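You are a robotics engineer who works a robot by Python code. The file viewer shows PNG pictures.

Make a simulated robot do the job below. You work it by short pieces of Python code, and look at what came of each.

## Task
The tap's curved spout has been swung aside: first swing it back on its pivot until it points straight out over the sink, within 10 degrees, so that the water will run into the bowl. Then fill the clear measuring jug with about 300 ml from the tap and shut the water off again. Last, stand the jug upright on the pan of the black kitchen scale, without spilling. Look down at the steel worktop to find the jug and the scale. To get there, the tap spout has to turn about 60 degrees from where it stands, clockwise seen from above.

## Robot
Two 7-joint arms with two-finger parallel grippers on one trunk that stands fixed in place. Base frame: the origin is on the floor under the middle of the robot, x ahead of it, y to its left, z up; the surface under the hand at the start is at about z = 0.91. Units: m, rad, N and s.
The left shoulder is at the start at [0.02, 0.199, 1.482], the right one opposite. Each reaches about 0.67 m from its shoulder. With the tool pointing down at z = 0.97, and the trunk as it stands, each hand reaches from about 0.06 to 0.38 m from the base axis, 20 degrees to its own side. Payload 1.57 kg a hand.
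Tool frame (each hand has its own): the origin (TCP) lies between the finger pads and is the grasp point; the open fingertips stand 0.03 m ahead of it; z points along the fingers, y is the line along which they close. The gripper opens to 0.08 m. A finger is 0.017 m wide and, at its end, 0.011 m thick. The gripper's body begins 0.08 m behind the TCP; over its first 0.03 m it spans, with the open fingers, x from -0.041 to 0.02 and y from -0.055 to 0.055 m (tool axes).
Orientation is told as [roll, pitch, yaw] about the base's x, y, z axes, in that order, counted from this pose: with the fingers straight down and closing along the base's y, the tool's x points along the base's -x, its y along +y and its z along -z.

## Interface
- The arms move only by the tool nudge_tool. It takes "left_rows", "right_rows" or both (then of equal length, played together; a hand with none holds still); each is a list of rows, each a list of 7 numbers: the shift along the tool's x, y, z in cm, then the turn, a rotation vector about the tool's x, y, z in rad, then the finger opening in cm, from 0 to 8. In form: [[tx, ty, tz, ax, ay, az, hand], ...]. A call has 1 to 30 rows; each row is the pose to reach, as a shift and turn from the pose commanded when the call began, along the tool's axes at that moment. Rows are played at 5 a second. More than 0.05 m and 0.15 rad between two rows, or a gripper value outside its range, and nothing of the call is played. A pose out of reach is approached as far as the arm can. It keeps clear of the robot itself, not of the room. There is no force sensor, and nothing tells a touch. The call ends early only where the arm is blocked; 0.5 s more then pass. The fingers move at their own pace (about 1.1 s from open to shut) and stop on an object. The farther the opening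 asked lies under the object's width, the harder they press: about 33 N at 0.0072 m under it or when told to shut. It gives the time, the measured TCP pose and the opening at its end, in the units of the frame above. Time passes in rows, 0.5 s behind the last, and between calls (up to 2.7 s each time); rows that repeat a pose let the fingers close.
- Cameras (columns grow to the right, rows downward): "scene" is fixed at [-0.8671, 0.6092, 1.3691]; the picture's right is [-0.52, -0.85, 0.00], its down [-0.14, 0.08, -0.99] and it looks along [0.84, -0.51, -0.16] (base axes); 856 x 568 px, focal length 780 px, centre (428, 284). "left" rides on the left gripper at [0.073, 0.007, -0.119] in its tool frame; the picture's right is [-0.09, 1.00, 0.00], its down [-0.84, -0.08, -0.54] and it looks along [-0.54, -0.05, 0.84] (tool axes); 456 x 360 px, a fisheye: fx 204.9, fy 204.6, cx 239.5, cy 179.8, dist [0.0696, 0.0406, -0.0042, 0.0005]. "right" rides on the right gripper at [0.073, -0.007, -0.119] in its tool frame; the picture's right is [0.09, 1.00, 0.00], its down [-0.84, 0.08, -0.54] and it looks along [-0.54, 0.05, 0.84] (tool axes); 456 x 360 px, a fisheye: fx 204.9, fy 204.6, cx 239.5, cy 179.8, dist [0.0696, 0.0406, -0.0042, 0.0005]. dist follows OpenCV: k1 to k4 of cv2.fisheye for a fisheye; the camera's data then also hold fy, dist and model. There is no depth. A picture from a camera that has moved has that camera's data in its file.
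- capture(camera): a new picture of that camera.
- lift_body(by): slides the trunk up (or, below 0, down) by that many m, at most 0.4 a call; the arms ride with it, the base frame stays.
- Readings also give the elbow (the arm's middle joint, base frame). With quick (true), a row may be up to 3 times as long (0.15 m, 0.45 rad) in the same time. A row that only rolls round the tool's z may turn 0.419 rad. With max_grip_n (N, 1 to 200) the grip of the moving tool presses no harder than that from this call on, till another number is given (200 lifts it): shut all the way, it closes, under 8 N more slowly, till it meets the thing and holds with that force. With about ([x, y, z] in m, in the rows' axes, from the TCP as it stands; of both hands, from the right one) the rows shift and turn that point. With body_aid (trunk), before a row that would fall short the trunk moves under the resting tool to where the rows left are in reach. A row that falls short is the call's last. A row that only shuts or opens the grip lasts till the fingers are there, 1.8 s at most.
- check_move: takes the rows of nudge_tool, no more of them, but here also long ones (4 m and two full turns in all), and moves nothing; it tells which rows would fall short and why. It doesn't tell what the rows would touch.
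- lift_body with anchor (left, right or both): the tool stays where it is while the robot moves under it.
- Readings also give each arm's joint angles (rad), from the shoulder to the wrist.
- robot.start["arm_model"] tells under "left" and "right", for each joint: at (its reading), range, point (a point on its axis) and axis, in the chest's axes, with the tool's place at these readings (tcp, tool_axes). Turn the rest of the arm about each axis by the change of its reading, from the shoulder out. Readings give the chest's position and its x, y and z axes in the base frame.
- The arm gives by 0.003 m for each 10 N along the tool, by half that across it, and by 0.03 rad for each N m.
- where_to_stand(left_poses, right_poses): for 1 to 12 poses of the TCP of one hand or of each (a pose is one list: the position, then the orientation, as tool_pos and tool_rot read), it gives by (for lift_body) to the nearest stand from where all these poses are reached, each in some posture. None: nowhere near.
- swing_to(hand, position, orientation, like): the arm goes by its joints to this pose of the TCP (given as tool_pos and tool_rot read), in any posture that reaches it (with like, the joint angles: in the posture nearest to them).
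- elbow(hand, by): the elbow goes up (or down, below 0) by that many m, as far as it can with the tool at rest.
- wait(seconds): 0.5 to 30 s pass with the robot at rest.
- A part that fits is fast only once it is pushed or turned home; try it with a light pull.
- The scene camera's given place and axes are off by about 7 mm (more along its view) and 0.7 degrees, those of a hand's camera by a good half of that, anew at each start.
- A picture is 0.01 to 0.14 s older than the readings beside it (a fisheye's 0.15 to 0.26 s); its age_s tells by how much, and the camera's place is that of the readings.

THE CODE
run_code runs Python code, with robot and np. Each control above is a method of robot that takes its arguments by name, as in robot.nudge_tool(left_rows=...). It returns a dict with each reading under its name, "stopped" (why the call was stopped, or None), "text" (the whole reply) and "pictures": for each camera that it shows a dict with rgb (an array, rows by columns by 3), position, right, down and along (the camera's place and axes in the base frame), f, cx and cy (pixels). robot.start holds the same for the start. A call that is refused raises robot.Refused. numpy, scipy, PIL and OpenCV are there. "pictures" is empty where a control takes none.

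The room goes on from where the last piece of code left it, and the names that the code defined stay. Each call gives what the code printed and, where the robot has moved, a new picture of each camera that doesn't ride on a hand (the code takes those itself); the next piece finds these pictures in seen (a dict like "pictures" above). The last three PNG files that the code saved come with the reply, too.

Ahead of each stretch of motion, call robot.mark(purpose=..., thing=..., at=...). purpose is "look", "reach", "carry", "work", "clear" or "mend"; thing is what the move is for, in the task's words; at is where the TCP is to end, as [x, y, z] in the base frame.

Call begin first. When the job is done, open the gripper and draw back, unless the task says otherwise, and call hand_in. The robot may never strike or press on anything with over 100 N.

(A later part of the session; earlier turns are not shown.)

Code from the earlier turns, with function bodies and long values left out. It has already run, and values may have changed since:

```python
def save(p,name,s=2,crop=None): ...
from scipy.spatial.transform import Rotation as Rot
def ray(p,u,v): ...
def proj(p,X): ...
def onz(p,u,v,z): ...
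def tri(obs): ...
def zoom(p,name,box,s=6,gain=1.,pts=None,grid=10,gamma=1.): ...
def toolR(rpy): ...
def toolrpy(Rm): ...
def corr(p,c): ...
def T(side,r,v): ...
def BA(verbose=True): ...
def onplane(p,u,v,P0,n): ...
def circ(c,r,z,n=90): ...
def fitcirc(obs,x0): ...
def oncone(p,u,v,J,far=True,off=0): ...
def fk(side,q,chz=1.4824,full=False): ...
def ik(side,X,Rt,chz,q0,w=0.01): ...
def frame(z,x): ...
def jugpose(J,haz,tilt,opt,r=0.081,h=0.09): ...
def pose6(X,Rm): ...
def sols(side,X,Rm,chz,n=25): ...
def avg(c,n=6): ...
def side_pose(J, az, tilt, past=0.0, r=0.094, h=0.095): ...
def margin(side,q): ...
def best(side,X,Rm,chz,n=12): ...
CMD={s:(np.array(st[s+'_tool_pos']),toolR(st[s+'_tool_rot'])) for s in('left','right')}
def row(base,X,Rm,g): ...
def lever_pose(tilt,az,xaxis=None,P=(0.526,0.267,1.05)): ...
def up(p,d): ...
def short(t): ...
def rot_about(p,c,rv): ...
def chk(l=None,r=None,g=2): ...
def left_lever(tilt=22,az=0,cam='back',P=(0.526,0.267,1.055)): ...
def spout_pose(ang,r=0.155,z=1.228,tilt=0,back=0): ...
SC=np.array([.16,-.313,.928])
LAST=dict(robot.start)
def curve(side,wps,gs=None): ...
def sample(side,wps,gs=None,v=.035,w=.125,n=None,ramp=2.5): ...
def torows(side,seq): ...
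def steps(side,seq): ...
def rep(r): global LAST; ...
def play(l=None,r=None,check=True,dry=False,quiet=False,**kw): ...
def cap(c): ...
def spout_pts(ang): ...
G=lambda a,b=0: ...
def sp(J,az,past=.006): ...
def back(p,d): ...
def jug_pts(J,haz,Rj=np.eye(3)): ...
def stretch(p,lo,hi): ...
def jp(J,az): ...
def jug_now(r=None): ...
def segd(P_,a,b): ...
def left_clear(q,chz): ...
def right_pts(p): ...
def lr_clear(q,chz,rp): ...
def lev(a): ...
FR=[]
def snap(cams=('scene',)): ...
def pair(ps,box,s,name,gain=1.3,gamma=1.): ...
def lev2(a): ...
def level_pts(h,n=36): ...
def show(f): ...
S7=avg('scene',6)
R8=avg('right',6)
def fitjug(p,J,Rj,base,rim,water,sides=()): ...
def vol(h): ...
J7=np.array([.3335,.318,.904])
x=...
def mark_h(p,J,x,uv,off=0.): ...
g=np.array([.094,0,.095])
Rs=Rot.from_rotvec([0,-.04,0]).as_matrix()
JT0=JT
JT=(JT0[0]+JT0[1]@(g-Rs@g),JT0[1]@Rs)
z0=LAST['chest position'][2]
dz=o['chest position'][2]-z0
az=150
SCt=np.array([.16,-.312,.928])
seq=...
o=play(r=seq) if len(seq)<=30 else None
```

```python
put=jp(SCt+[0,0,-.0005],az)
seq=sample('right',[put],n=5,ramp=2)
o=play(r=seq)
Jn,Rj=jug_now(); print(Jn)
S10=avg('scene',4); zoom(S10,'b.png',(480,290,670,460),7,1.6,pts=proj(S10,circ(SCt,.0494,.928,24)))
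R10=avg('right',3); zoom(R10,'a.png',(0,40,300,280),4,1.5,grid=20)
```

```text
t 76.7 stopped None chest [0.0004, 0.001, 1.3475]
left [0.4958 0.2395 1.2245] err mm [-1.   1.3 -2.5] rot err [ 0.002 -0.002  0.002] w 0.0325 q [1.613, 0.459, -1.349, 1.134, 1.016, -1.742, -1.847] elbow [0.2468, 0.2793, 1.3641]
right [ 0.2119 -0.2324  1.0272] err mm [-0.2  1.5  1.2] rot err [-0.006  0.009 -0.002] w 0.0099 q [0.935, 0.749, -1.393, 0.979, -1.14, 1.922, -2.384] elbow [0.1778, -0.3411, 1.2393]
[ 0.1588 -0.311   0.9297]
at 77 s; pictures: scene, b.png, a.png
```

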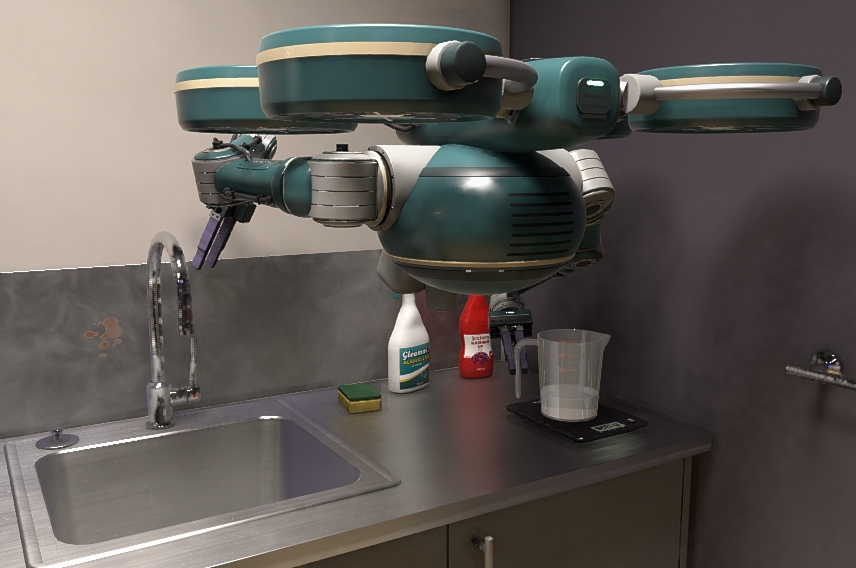

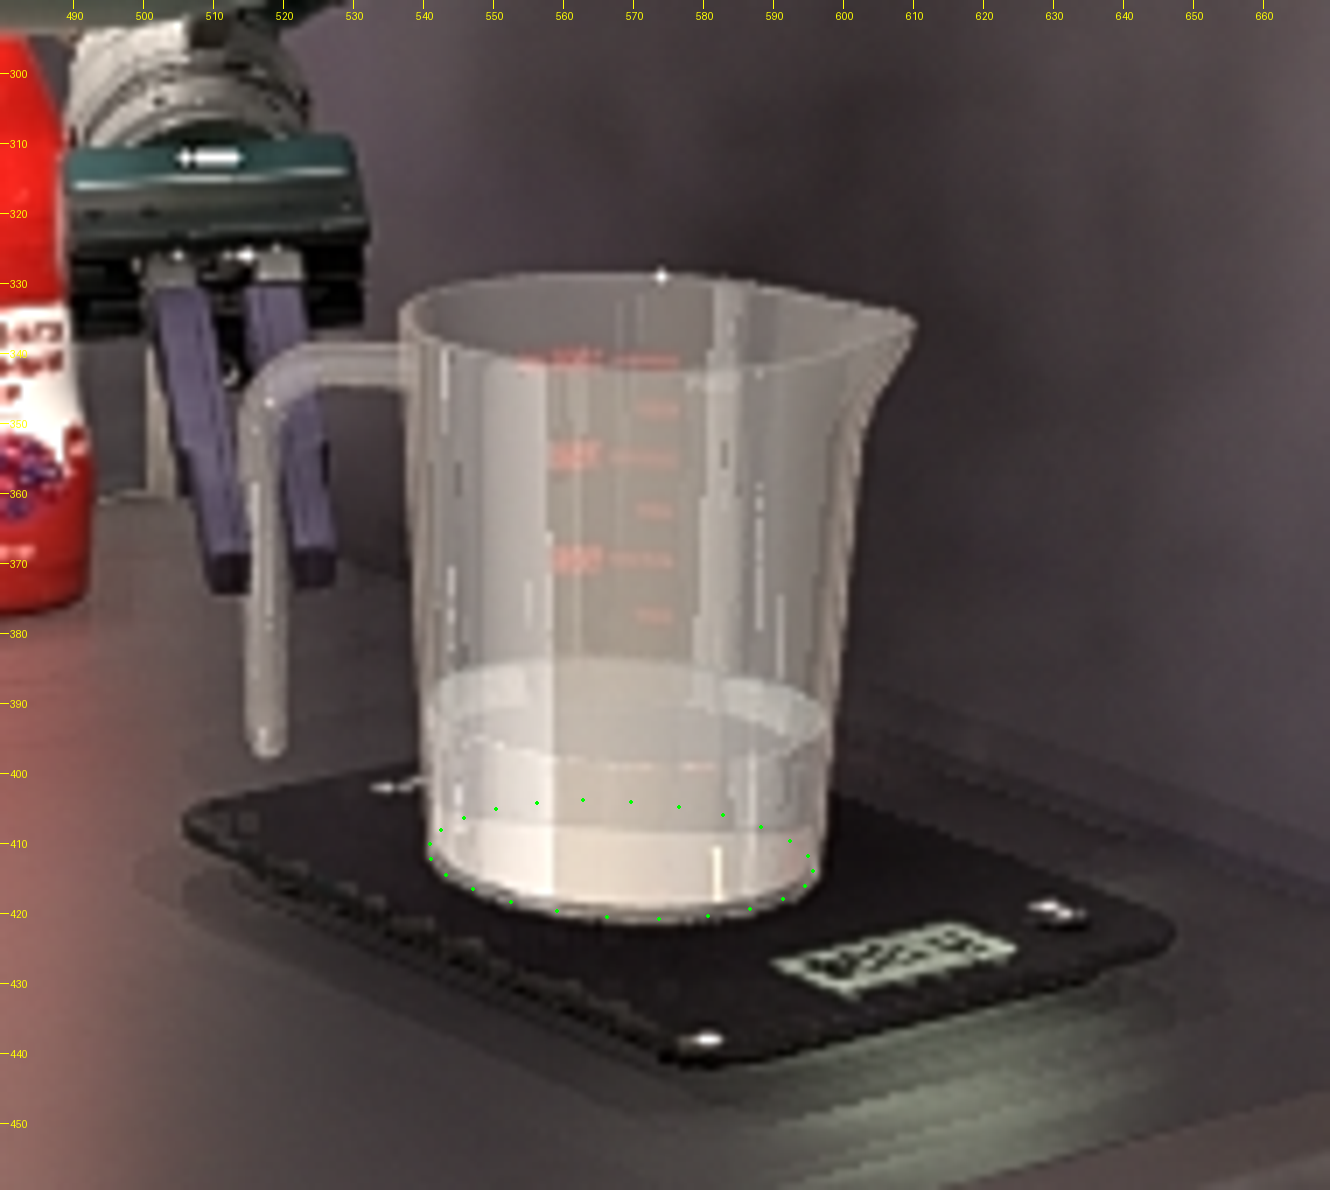

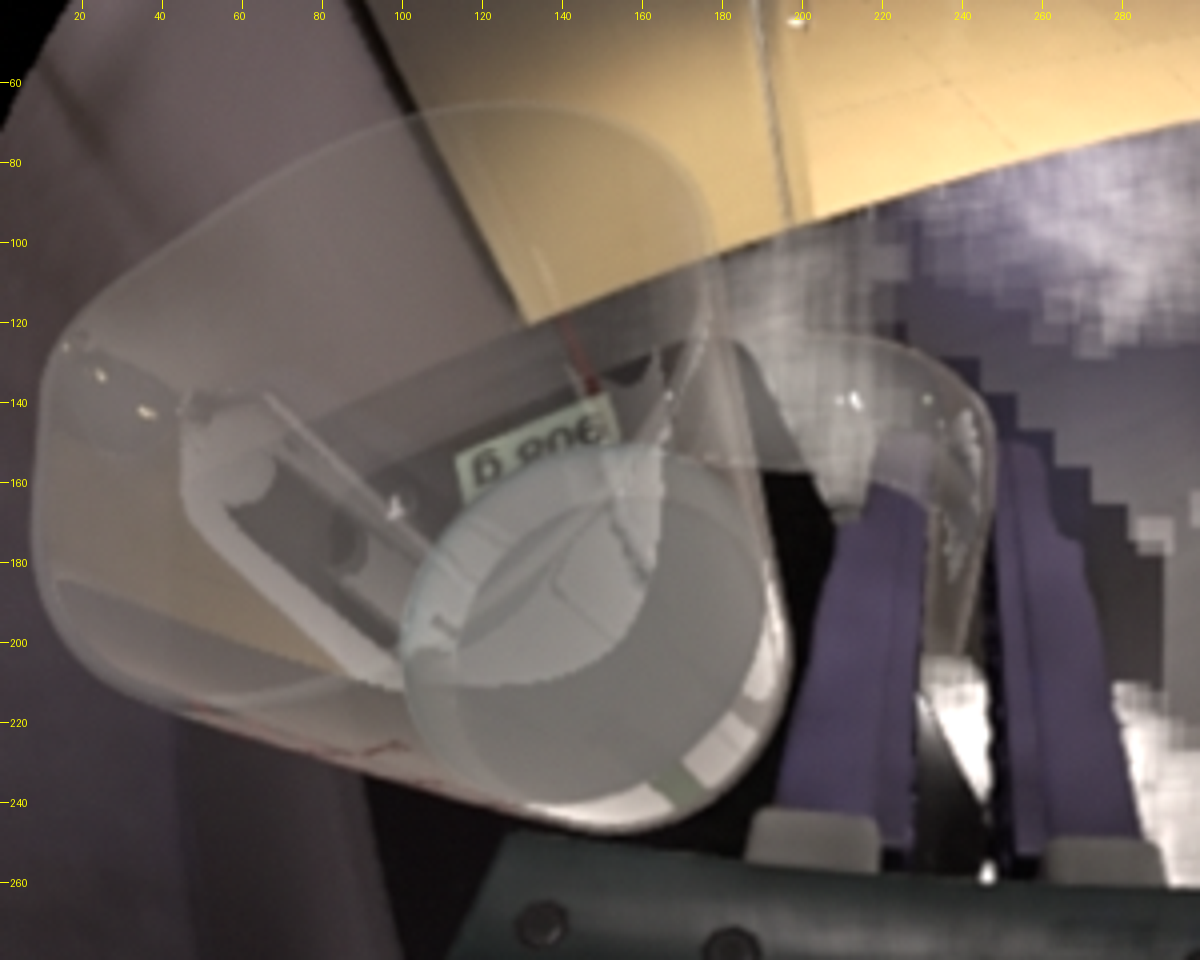

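```python
b1=back(put,.052); b2=(b1[0]+[.012,.02,.075],b1[1])
seq=[(*put,3.2)]+[(a,b,3.2) for a,b,g in sample('right',[back(put,.026),b1,b2],v=.017,ramp=2)]
# open the rest of the way once the fingers are out of the handle
seq=[(a,b,g if (put[0]-a)@put[1][:,2]<.062 else 8.) for a,b,g in seq]
print([(np.round(p[0],3).tolist(),p[2]) for p in seq])
lseq=[(*CMD['left'],g if g==8. else 3.2) for a,b,g in seq]
play(r=seq,dry=True)
```

```text
[([0.212, -0.234, 1.026], 3.2), ([0.215, -0.236, 1.028], 3.2), ([0.224, -0.241, 1.034], 3.2), ([0.237, -0.248, 1.042], 3.2), ([0.25, -0.255, 1.05], 3.2), ([0.255, -0.255, 1.061], 3.2), ([0.259, -0.254, 1.074], 8.0), ([0.261, -0.251, 1.089], 8.0), ([0.263, -0.246, 1.107], 8.0), ([0.264, -0.238, 1.122], 8.0), ([0.264, -0.236, 1.127], 8.0)]
CHECK every row is in reach [(11, np.float64(0.019), 0.0)]
at 77 s; pictures: scene
```

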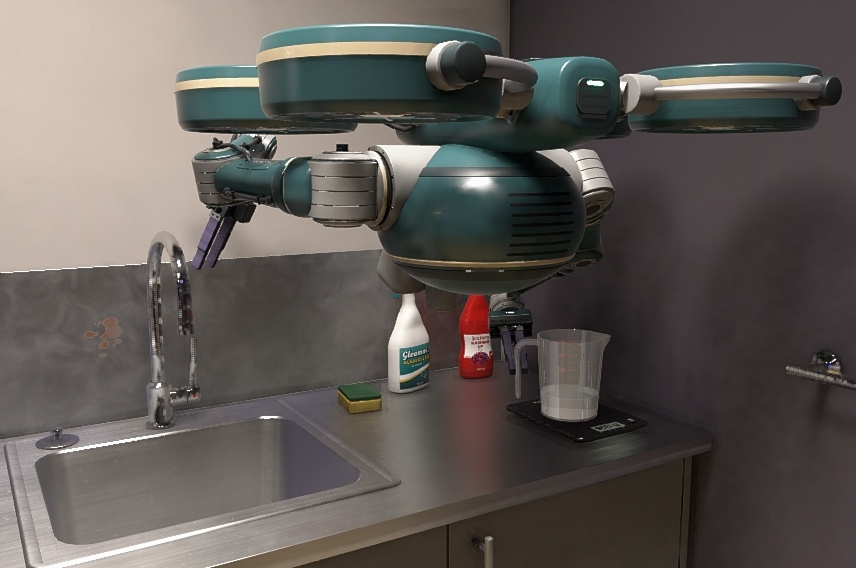

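```python
body=[(a,b,3.2 if a[2]<1.115 else 8.) for a,b,g in seq[1:]]
lend=(CMD['left'][0]+[-.03,-.045,-.005],CMD['left'][1])
lseq=[(*CMD['left'],3.2)]+sample('left',[lend],[8.],n=len(body))
rseq=[seq[0]]+body
c=robot.check_move(left_rows=torows('left',lseq),right_rows=torows('right',rseq))['text']; print(c)
robot.mark(purpose='clear',thing='measuring jug',at=b2[0].tolist())
o=play(lseq,rseq) if 'every row' in c else play(r=rseq)
S11=avg('scene',6); zoom(S11,'a.png',(480,290,670,460),7,1.6,pts=proj(S11,circ(SCt,.0494,.928,24)))
R11=avg('right',4); zoom(R11,'b.png',(0,40,456,360),3,1.5,grid=20)
zoom(S11,'c.png',(100,200,300,480),4,1.3,pts=proj(S11,spout_pts(0)))
```

```text
every row is in reach
t 80.3 stopped None chest [-0.0004, 0.0005, 1.3502]
left [0.4659 0.194  1.2205] err mm [-0.9  0.8 -1.5] rot err [ 0.001 -0.004 -0.   ] w 0.0783 q [1.578, 0.436, -1.335, 1.353, 1.03, -1.852, -1.634] elbow [0.2488, 0.2763, 1.3566]
right [ 0.2641 -0.2354  1.1259] err mm [ 0.5  0.2 -1.1] rot err [ 0.002  0.004 -0.001] w 0.08 q [1.485, 0.661, -2.07, 0.86, -0.637, 1.99, -2.466] elbow [0.2215, -0.3289, 1.3216]
at 80 s; pictures: scene, a.png, b.png, c.png
```

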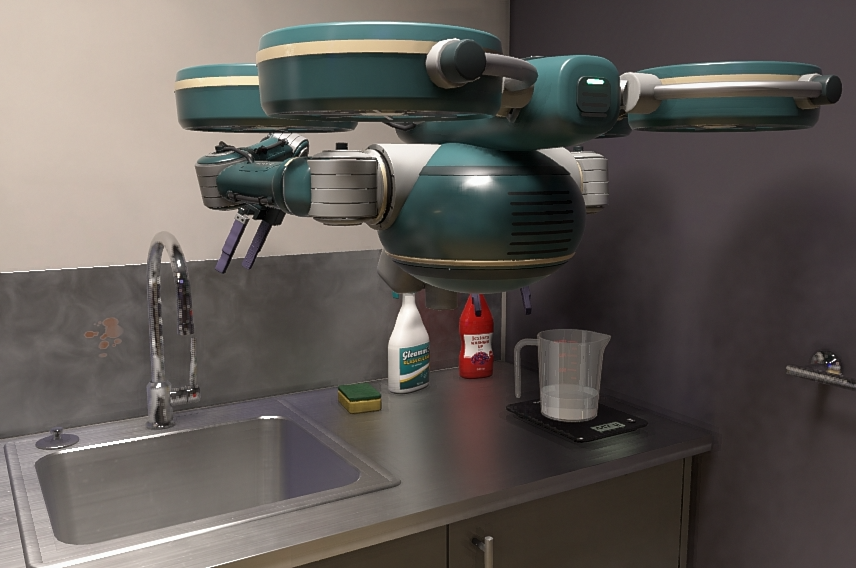

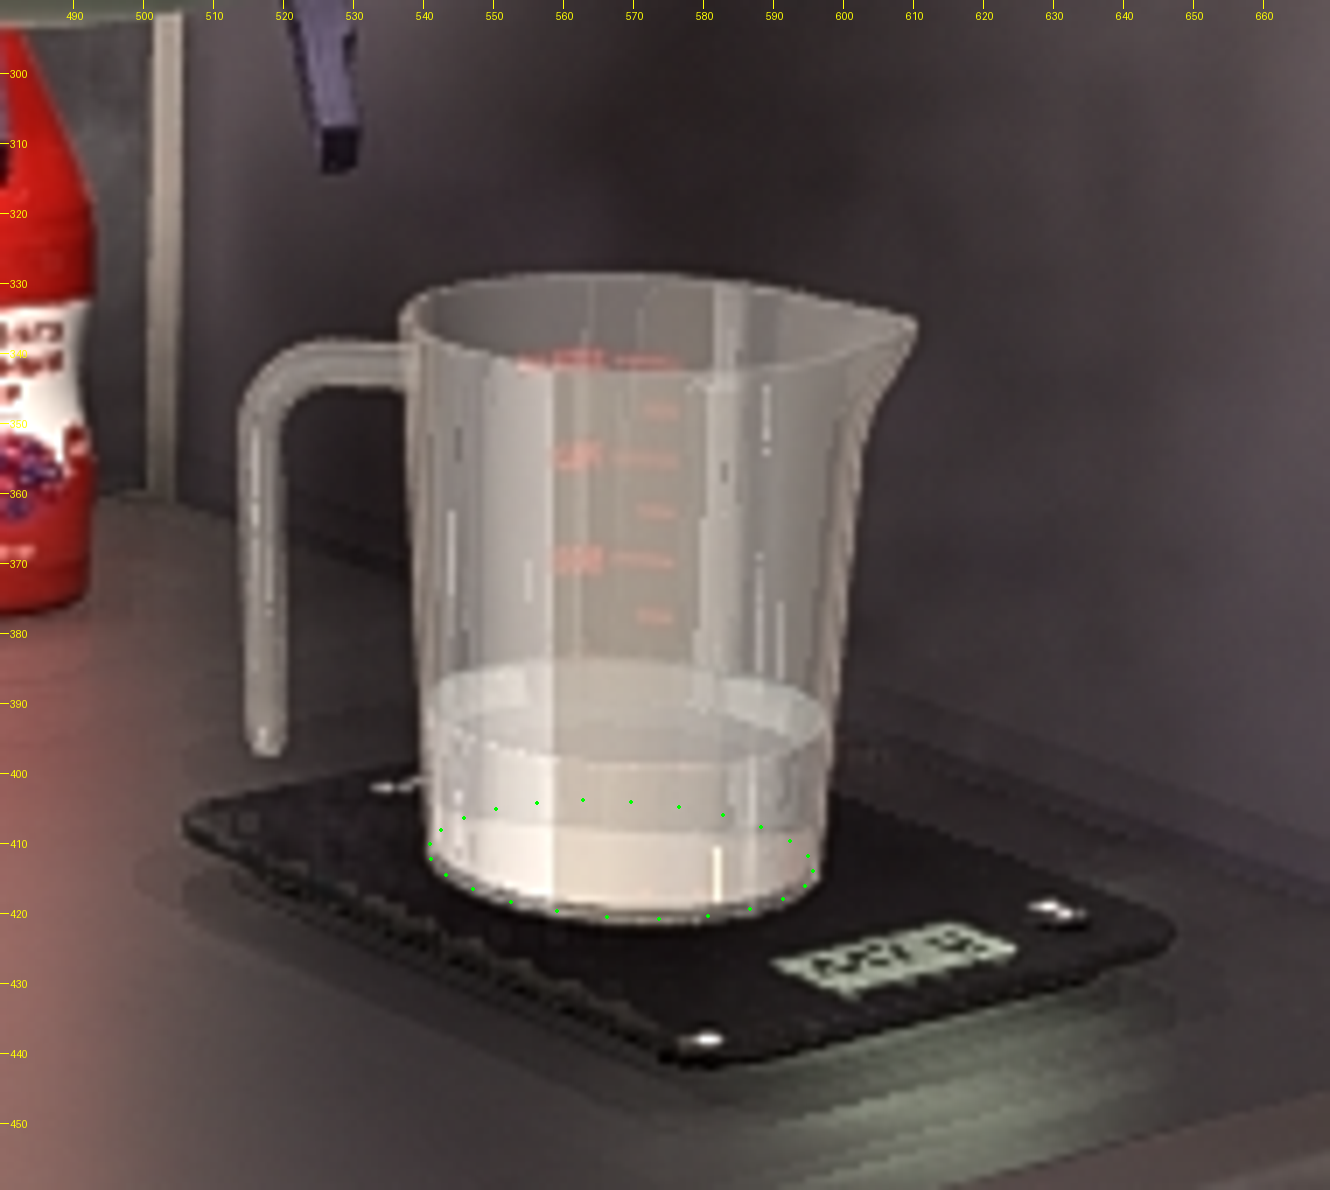

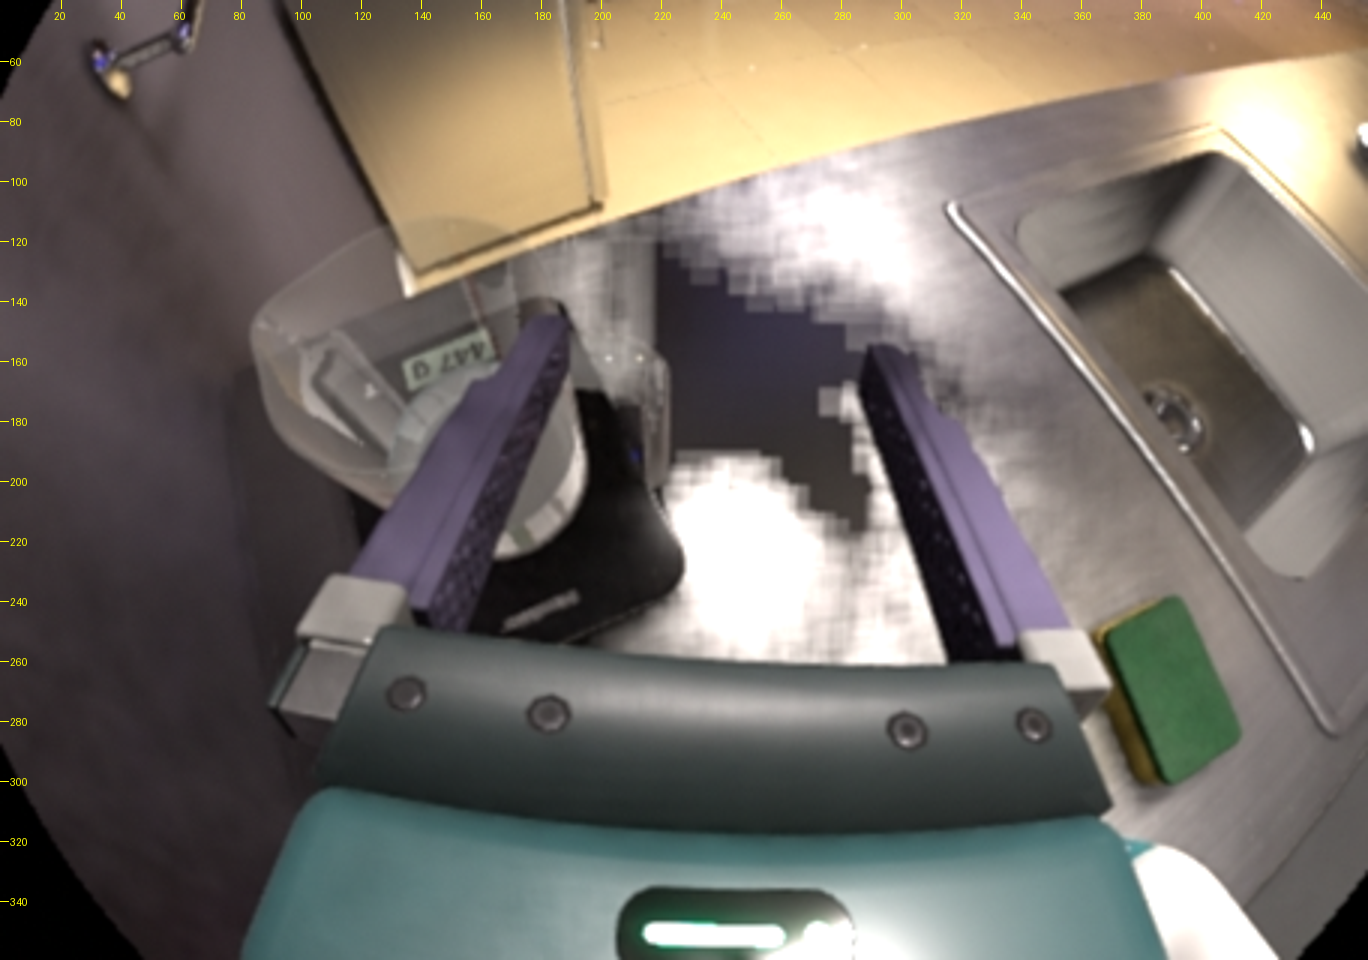

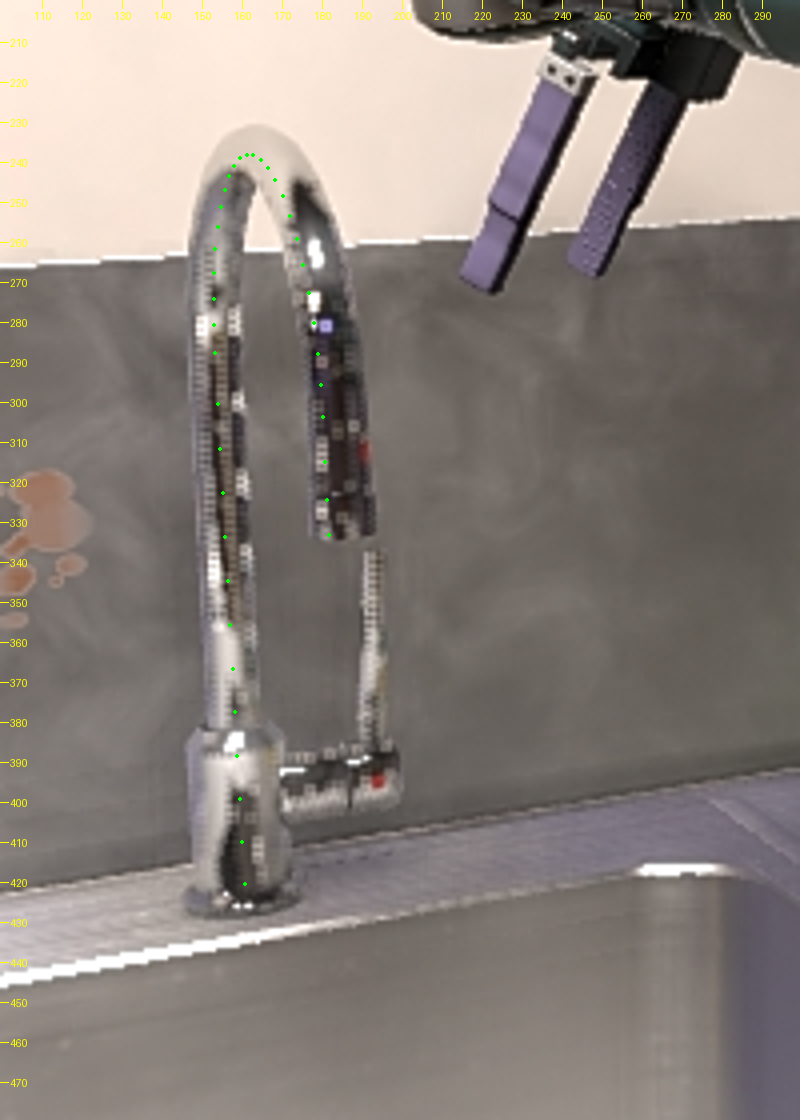

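Request:
hand_in()

```text
Handed in.
```

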